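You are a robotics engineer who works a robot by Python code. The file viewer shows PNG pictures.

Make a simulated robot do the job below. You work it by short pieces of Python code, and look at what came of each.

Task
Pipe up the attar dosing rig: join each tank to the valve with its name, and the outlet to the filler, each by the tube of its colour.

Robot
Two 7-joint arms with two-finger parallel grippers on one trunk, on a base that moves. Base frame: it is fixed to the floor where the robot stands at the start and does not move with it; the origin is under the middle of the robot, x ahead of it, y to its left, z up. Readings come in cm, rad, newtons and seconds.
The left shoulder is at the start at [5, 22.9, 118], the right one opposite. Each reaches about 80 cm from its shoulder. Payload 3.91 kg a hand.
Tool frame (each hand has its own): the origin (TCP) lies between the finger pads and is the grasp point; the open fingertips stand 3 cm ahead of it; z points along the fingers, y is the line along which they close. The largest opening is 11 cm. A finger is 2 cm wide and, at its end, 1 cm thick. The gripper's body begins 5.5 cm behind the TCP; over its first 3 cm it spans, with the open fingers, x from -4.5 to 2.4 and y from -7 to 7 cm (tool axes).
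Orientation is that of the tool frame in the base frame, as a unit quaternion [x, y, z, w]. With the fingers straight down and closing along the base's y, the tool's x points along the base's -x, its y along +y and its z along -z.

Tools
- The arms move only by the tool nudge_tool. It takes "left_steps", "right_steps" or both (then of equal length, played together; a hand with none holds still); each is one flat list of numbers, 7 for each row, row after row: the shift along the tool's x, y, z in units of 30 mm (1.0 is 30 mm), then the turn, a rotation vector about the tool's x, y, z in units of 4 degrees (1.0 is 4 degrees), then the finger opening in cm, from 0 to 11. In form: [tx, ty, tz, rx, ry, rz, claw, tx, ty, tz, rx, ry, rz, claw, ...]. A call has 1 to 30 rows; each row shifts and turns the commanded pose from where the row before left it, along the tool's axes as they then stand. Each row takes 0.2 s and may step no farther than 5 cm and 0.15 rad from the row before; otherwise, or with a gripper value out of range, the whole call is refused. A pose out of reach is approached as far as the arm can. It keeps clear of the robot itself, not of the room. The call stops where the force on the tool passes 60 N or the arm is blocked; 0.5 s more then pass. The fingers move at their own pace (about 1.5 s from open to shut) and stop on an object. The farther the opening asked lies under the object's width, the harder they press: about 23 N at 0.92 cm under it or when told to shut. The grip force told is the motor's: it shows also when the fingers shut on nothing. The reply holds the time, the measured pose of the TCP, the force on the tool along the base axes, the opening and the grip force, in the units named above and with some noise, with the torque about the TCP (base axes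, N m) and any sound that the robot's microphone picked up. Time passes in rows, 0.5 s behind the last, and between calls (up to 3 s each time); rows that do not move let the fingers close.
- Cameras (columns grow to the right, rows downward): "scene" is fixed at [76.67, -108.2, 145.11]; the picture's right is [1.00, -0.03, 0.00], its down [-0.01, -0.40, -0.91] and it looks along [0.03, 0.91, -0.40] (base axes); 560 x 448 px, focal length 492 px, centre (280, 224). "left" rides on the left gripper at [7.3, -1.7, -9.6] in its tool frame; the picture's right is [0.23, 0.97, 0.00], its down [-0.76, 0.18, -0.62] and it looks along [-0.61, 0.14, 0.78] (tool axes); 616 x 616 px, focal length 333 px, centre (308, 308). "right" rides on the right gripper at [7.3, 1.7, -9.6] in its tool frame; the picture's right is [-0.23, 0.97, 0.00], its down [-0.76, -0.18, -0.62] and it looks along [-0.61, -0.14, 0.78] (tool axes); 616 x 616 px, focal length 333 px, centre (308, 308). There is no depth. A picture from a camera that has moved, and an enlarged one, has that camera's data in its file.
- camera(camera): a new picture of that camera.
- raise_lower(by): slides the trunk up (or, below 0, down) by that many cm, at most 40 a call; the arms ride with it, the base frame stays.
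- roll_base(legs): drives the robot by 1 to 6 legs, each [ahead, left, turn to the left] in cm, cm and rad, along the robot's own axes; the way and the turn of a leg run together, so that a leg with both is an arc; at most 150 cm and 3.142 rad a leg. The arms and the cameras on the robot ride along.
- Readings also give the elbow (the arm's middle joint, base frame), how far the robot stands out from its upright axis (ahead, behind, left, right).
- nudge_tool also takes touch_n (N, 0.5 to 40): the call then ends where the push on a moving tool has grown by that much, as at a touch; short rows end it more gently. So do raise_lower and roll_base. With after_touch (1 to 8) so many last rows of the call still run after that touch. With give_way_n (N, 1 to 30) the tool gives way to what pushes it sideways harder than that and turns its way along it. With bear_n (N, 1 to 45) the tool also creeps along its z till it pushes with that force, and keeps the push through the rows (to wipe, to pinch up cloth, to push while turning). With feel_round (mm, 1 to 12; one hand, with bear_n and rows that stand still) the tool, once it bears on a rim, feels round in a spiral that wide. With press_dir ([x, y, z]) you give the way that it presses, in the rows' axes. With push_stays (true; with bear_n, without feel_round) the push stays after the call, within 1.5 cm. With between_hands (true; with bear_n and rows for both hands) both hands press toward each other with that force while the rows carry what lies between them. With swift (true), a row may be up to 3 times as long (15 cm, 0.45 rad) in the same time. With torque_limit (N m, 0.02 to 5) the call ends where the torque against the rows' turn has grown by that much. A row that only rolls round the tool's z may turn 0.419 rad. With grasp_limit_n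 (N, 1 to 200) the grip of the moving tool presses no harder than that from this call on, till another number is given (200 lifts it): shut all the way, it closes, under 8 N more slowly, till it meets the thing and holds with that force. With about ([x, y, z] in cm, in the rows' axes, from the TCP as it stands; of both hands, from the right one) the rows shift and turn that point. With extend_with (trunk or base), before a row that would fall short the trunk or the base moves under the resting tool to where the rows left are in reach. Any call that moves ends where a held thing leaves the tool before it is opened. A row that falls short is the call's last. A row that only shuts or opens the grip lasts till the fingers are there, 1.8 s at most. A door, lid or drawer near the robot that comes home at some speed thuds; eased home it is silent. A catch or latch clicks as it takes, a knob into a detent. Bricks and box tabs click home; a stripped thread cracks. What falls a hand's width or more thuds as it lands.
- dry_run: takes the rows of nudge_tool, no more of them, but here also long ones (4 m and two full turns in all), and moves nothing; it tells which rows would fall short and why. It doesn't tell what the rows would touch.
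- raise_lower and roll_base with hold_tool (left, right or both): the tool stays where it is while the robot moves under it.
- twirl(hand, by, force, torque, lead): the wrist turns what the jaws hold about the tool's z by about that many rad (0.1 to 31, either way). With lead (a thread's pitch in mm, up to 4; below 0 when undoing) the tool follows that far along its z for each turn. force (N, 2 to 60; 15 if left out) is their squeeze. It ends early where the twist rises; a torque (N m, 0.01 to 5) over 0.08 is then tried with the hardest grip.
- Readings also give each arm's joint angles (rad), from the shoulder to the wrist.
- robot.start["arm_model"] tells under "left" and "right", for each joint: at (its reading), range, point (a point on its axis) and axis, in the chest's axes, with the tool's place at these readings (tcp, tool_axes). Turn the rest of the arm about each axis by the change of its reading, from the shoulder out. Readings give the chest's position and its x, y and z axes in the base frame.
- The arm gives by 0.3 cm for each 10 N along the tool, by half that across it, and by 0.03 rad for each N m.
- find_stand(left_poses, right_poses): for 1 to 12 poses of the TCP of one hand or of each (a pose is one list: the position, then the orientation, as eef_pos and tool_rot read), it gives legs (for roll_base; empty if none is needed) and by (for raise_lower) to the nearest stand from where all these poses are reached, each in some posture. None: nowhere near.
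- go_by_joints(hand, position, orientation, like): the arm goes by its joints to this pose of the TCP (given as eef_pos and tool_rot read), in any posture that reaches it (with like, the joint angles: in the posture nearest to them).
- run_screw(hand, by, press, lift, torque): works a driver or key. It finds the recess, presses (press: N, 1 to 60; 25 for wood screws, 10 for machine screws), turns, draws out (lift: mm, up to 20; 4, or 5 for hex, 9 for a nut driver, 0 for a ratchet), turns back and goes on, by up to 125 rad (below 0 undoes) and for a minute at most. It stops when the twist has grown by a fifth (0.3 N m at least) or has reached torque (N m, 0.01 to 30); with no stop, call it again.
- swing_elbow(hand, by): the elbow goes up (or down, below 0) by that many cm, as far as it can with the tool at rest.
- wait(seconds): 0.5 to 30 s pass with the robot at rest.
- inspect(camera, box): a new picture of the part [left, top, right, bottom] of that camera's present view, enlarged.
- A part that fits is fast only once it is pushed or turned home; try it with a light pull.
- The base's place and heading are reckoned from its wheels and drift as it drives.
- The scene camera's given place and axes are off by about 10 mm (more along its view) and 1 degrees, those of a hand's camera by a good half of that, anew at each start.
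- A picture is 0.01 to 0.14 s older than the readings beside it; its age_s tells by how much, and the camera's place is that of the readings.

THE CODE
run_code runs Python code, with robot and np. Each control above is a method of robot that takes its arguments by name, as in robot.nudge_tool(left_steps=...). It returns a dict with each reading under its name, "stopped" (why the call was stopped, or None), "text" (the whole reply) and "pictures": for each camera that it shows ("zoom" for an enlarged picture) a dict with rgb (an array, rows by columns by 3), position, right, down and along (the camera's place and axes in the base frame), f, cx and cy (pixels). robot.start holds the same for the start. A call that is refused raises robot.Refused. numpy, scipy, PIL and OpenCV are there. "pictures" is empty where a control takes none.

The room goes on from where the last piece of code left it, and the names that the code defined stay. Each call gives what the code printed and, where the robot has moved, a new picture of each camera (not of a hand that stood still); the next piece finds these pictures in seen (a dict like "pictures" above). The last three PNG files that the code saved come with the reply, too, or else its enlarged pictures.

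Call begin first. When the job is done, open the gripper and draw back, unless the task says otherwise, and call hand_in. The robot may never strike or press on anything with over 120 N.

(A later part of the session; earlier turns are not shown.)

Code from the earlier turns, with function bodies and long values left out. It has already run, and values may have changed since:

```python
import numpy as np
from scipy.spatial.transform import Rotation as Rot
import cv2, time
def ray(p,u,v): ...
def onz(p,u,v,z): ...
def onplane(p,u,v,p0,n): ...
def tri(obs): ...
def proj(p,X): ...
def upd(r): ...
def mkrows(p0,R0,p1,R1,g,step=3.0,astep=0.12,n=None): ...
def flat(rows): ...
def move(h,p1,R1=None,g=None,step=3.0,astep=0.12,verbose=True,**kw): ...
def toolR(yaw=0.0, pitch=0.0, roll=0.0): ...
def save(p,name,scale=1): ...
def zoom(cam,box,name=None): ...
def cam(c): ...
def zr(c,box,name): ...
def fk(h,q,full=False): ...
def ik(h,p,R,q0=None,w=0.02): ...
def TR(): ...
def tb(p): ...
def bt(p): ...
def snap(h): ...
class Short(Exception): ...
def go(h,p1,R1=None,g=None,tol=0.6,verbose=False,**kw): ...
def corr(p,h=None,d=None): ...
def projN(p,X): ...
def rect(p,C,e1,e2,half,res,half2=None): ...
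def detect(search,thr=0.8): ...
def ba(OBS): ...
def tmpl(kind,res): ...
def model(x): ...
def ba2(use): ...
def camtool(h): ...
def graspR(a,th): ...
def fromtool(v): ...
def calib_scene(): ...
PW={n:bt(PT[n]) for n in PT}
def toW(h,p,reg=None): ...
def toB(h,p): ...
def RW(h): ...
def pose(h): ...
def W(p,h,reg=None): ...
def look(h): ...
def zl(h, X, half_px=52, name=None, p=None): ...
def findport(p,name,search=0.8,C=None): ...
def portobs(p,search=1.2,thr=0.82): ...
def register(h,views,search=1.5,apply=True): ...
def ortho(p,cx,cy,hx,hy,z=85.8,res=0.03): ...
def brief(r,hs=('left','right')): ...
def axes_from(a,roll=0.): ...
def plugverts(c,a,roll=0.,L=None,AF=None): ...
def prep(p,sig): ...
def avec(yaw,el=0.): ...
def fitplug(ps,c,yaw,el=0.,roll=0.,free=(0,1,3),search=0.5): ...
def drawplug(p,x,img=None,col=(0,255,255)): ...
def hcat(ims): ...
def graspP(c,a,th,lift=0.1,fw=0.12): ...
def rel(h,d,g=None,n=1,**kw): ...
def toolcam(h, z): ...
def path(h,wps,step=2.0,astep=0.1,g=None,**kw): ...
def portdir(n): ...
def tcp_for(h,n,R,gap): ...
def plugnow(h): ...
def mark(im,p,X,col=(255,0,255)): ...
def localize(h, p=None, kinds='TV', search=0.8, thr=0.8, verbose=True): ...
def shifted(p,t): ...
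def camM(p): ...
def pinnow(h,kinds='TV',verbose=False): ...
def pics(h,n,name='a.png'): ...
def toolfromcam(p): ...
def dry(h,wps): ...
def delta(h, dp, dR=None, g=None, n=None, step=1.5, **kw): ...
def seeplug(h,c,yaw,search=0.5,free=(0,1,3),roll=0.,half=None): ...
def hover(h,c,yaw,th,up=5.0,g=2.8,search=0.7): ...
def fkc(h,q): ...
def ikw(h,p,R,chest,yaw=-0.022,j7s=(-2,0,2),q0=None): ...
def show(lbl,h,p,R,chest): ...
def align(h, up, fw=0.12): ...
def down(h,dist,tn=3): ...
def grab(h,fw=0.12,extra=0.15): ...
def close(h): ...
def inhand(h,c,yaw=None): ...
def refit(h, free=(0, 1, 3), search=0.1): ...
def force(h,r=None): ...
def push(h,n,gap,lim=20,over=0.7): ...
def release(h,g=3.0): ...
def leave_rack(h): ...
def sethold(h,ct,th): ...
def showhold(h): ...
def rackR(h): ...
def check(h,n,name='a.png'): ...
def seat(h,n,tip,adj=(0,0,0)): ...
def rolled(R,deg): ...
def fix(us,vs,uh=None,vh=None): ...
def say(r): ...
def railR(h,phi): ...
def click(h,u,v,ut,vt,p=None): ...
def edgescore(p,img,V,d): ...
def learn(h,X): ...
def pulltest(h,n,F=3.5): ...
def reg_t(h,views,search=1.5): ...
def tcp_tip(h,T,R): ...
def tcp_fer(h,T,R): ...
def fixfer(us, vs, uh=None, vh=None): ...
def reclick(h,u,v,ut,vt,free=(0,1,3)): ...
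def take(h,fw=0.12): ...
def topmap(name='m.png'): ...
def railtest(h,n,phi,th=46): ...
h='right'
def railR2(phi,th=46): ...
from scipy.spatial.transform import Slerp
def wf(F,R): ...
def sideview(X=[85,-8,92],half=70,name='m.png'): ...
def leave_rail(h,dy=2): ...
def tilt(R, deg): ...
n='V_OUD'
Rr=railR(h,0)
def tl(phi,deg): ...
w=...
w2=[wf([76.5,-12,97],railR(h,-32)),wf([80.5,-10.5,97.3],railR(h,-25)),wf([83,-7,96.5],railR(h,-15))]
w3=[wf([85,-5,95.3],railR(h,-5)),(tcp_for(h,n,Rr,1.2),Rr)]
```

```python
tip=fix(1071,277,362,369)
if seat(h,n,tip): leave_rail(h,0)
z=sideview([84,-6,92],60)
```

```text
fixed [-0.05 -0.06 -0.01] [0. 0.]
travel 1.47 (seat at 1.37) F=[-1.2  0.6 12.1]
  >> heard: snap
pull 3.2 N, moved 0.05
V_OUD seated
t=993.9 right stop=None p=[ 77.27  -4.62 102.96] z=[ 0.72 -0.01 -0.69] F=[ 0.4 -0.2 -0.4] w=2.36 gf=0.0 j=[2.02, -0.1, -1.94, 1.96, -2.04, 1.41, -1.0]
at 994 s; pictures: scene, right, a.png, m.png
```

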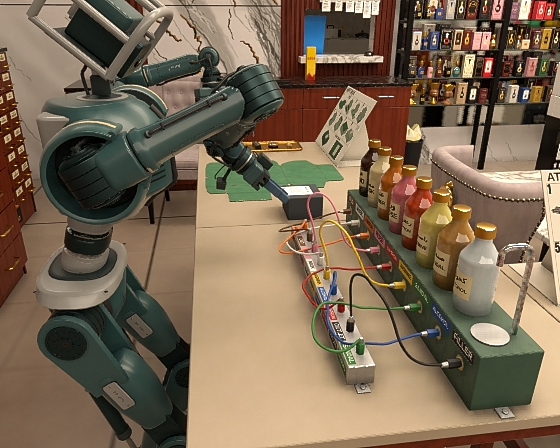

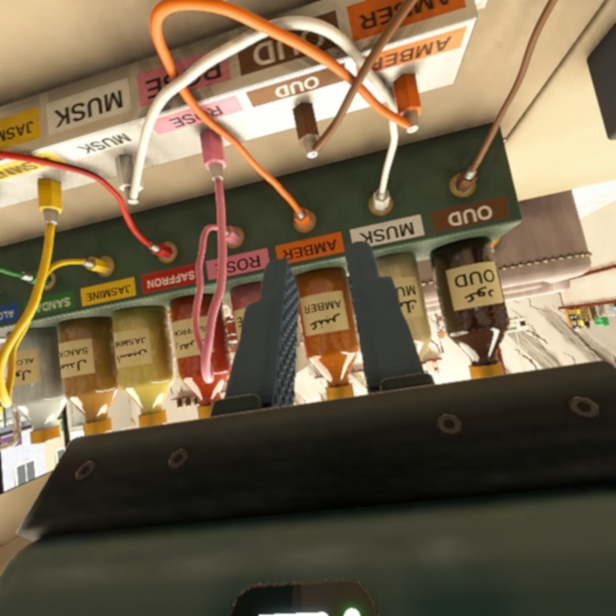

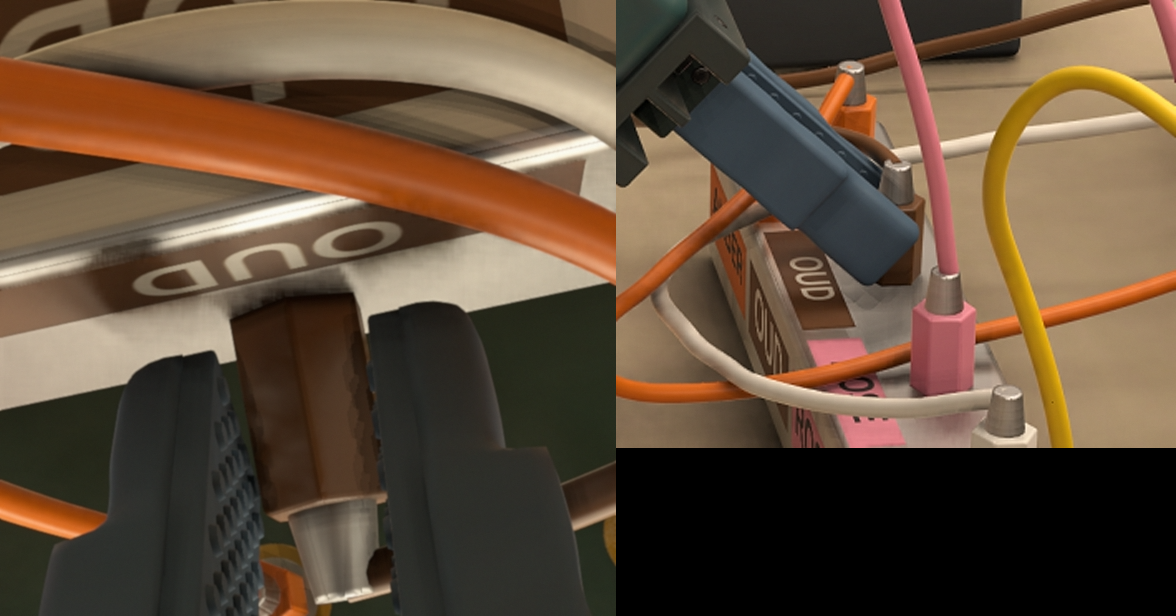

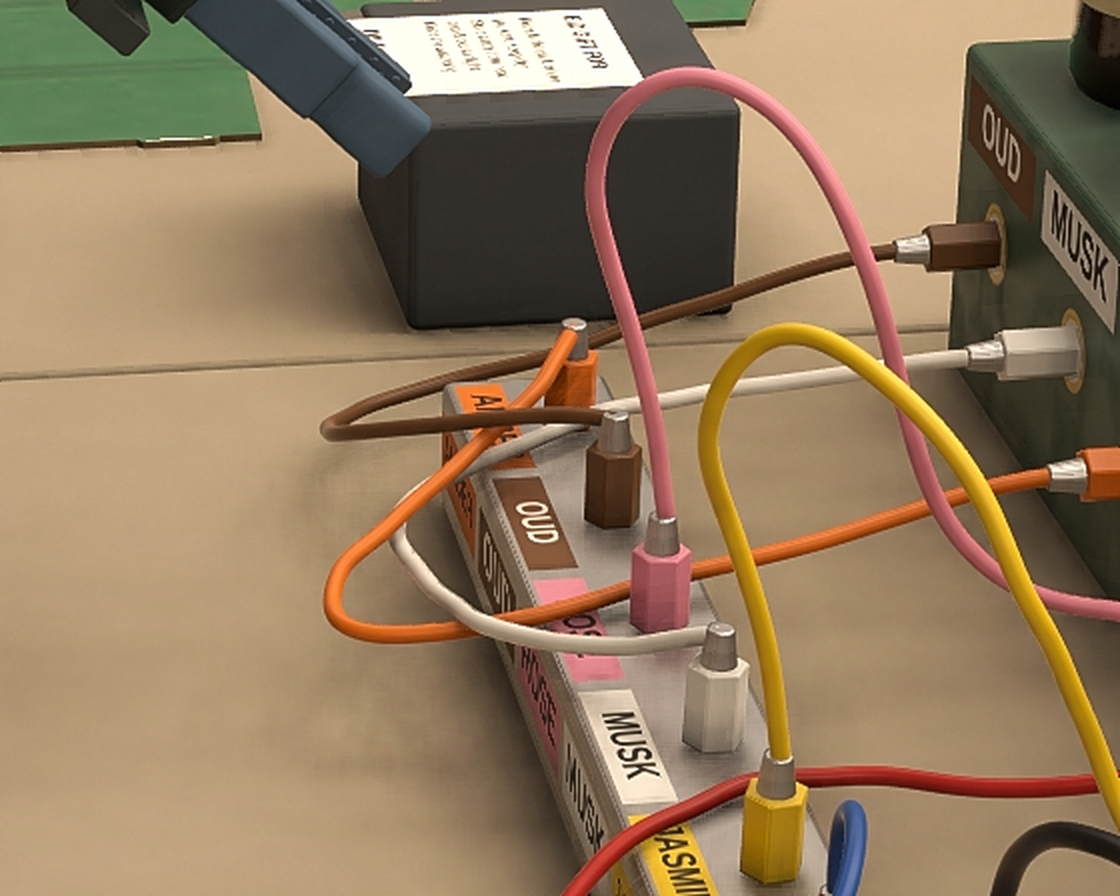

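```python
R1=graspR(avec(np.radians(90)),50);sl=Slerp([0,1],Rot.concatenate([pose(h)[1],R1]))
w=[([74,-5,112],sl(0.4)),([72,-8,120],R1),([73,-18,126],graspR(avec(0.8),50)),([75,-26,126],graspR(avec(0.25),50))]
dry(h,w);path(h,w,step=2.0,astep=0.1,g=6.0);robot.wait(seconds=2)
ps=look('scene')
def strip(kind):
    ims=[]
    for k in [k for k in PW if k[0]==kind]:
        d=portdir(k);z=zl('scene',PW[k]-d*2.0,16,p=ps)
        im=z['rgb'].copy();im=mark(im,z,PW[k]-d*3.2,(0,255,255))
        im=np.ascontiguousarray(im);cv2.putText(im,k,(8,30),0,1.0,(255,255,255),2);ims.append(im)
    return np.vstack([np.hstack(ims[i:i+3]) for i in (0,3,6)])
import cv2
save(strip('T'),'t.png',0.8);save(strip('V'),'v.png',0.8)
save(look('right')['rgb'],'o.png',2)
```

```text
every row is in reach
t=1001.9 right stop=None p=[ 75.22 -25.96 126.08] z=[ 0.62  0.16 -0.77] F=[ 0.5 -0.9  0.7] w=5.97 gf=0.0 j=[2.28, 0.87, -1.46, 2.17, -1.44, 1.51, 1.1]
at 1004 s; pictures: scene, right, t.png, v.png, o.png
```

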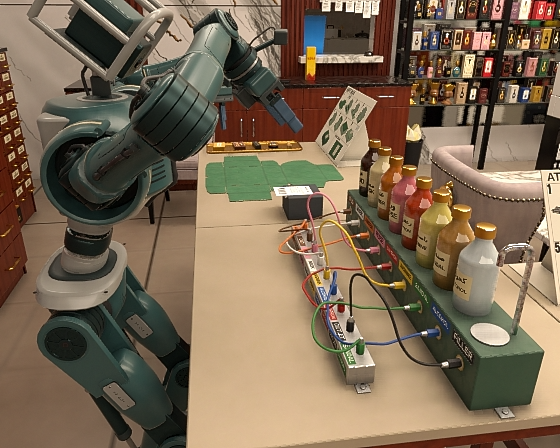

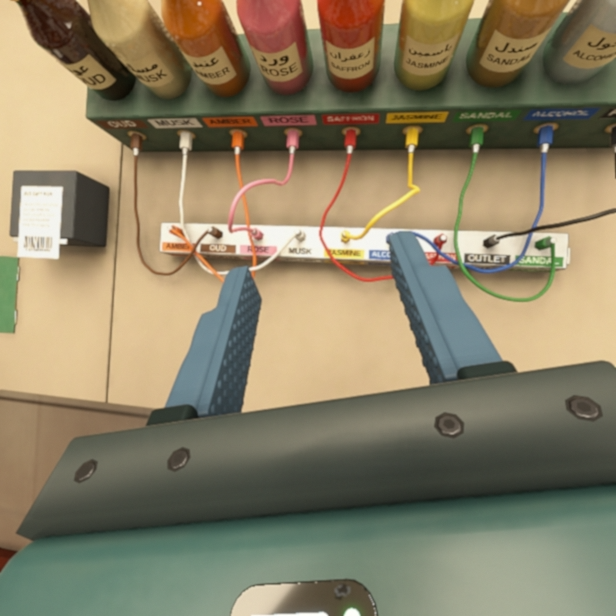

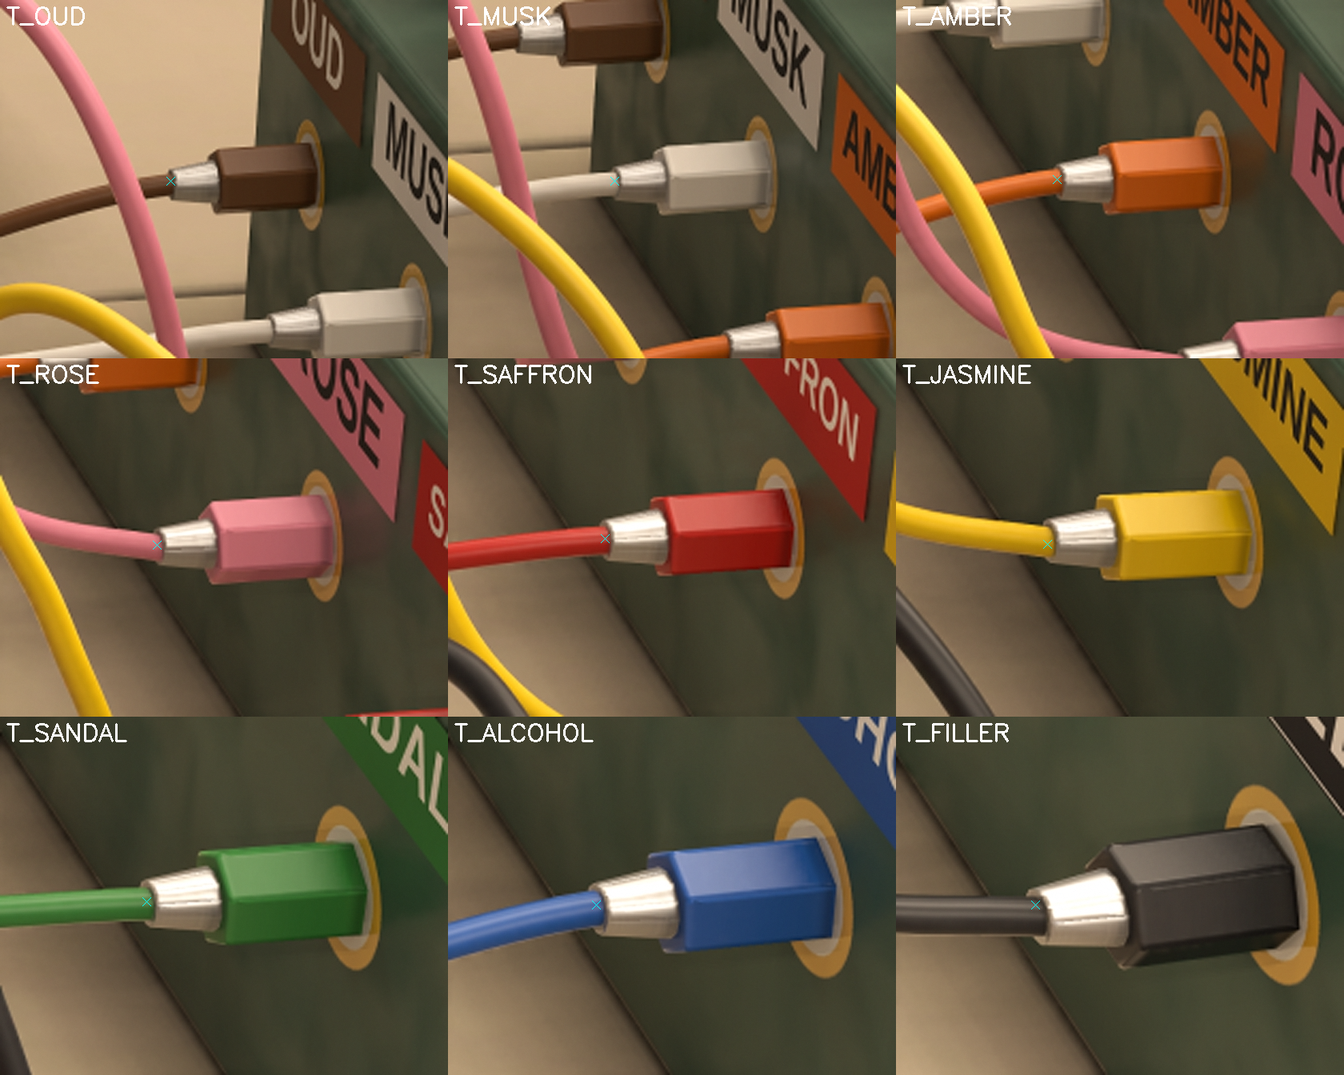

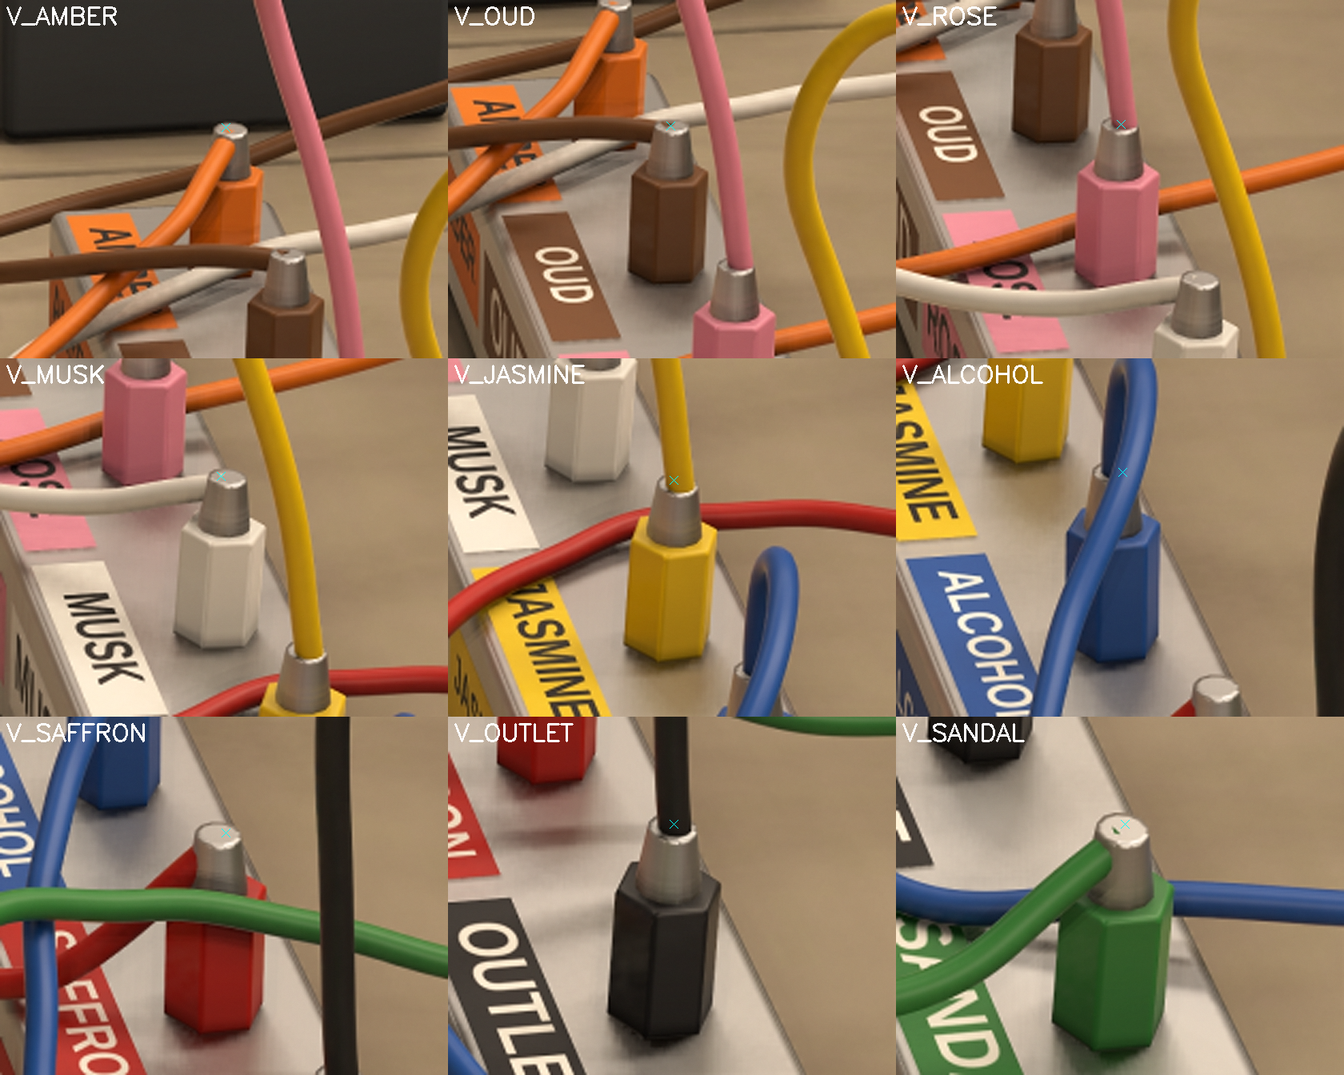

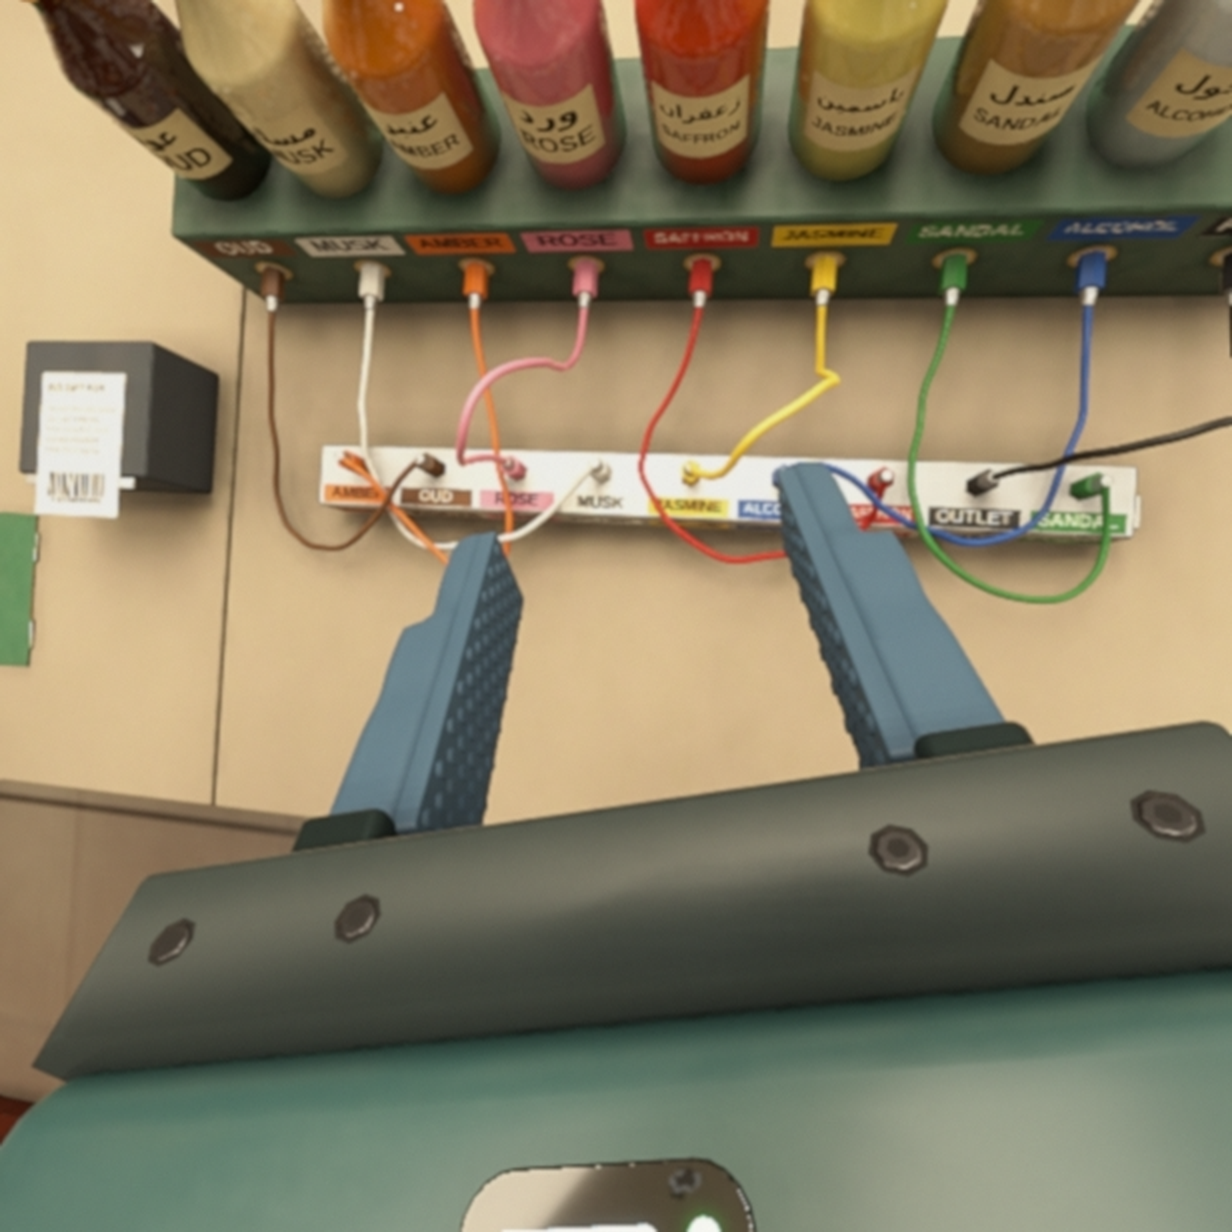

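```python
w=[([71,-42,124],graspR(avec(0.5),60)),([64,-60,120],graspR(avec(1.0),70))]
dry('right',w);path('right',w,step=2.2,astep=0.1,g=8.0)
r=delta('left',[0,0,3],g=8.0,n=2)
r=upd(robot.wait(seconds=4));brief(r,['left','right']);say(r)
z=zoom('scene',[255,170,505,420]);save(z['rgb'],'f.png',2)
```

```text
every row is in reach
t=1007.8 right stop=None p=[ 64.11 -59.9  120.15] z=[ 0.18  0.29 -0.94] F=[0.6 0.6 0.4] w=8.01 gf=0.1 j=[1.68, 1.74, -1.0, 1.78, -1.11, 2.01, -0.76]
t=1012.7 left stop=None p=[ 63.71  38.72 114.88] z=[ 0.07 -0.16 -0.99] F=[ 1.1 -1.3  0. ] w=7.94 gf=0.1 j=[1.17, 1.96, -0.8, 1.87, -1.14, 1.82, -1.11]
t=1012.7 right stop=None p=[ 64.12 -59.9  120.11] z=[ 0.18  0.29 -0.94] F=[-0.2  0.8  0.6] w=8.01 gf=0.1 j=[1.69, 1.74, -1.0, 1.78, -1.11, 2.02, -0.77]
at 1013 s; pictures: scene, right, left, f.png
```

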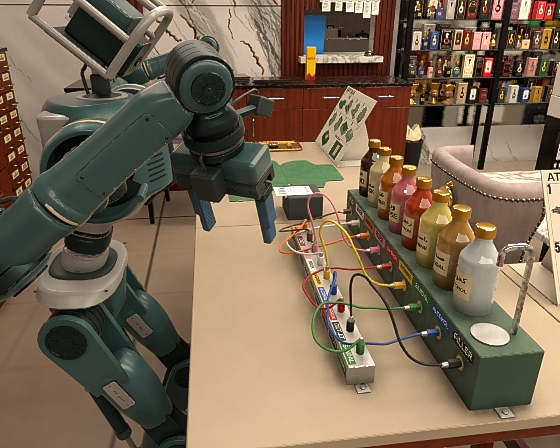

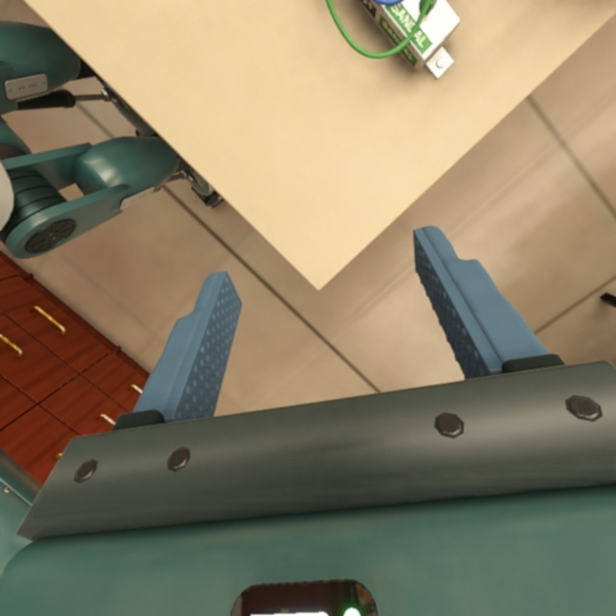

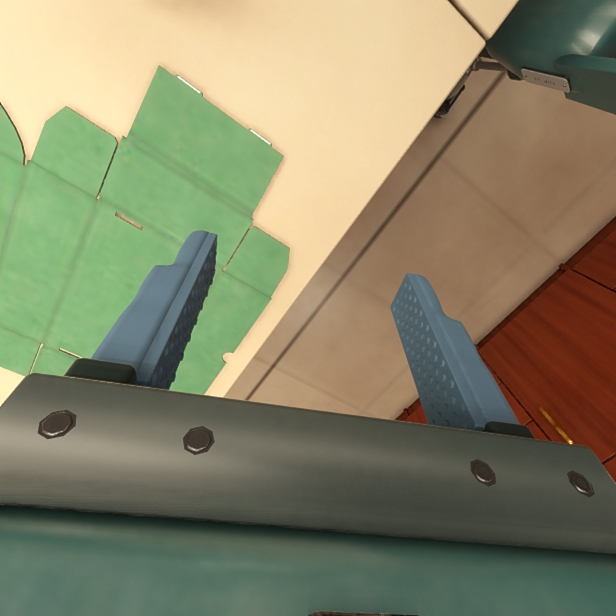

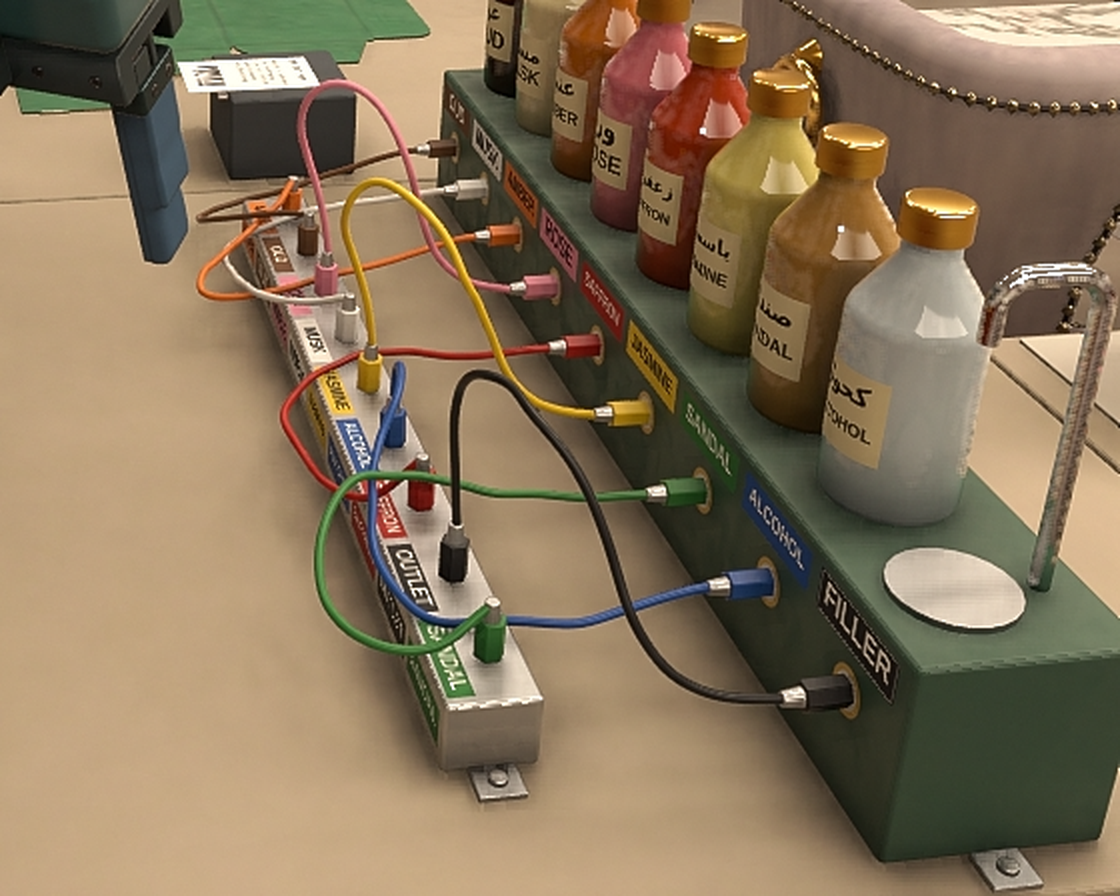

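Request:
hand_in()

```text
Handed in.
```

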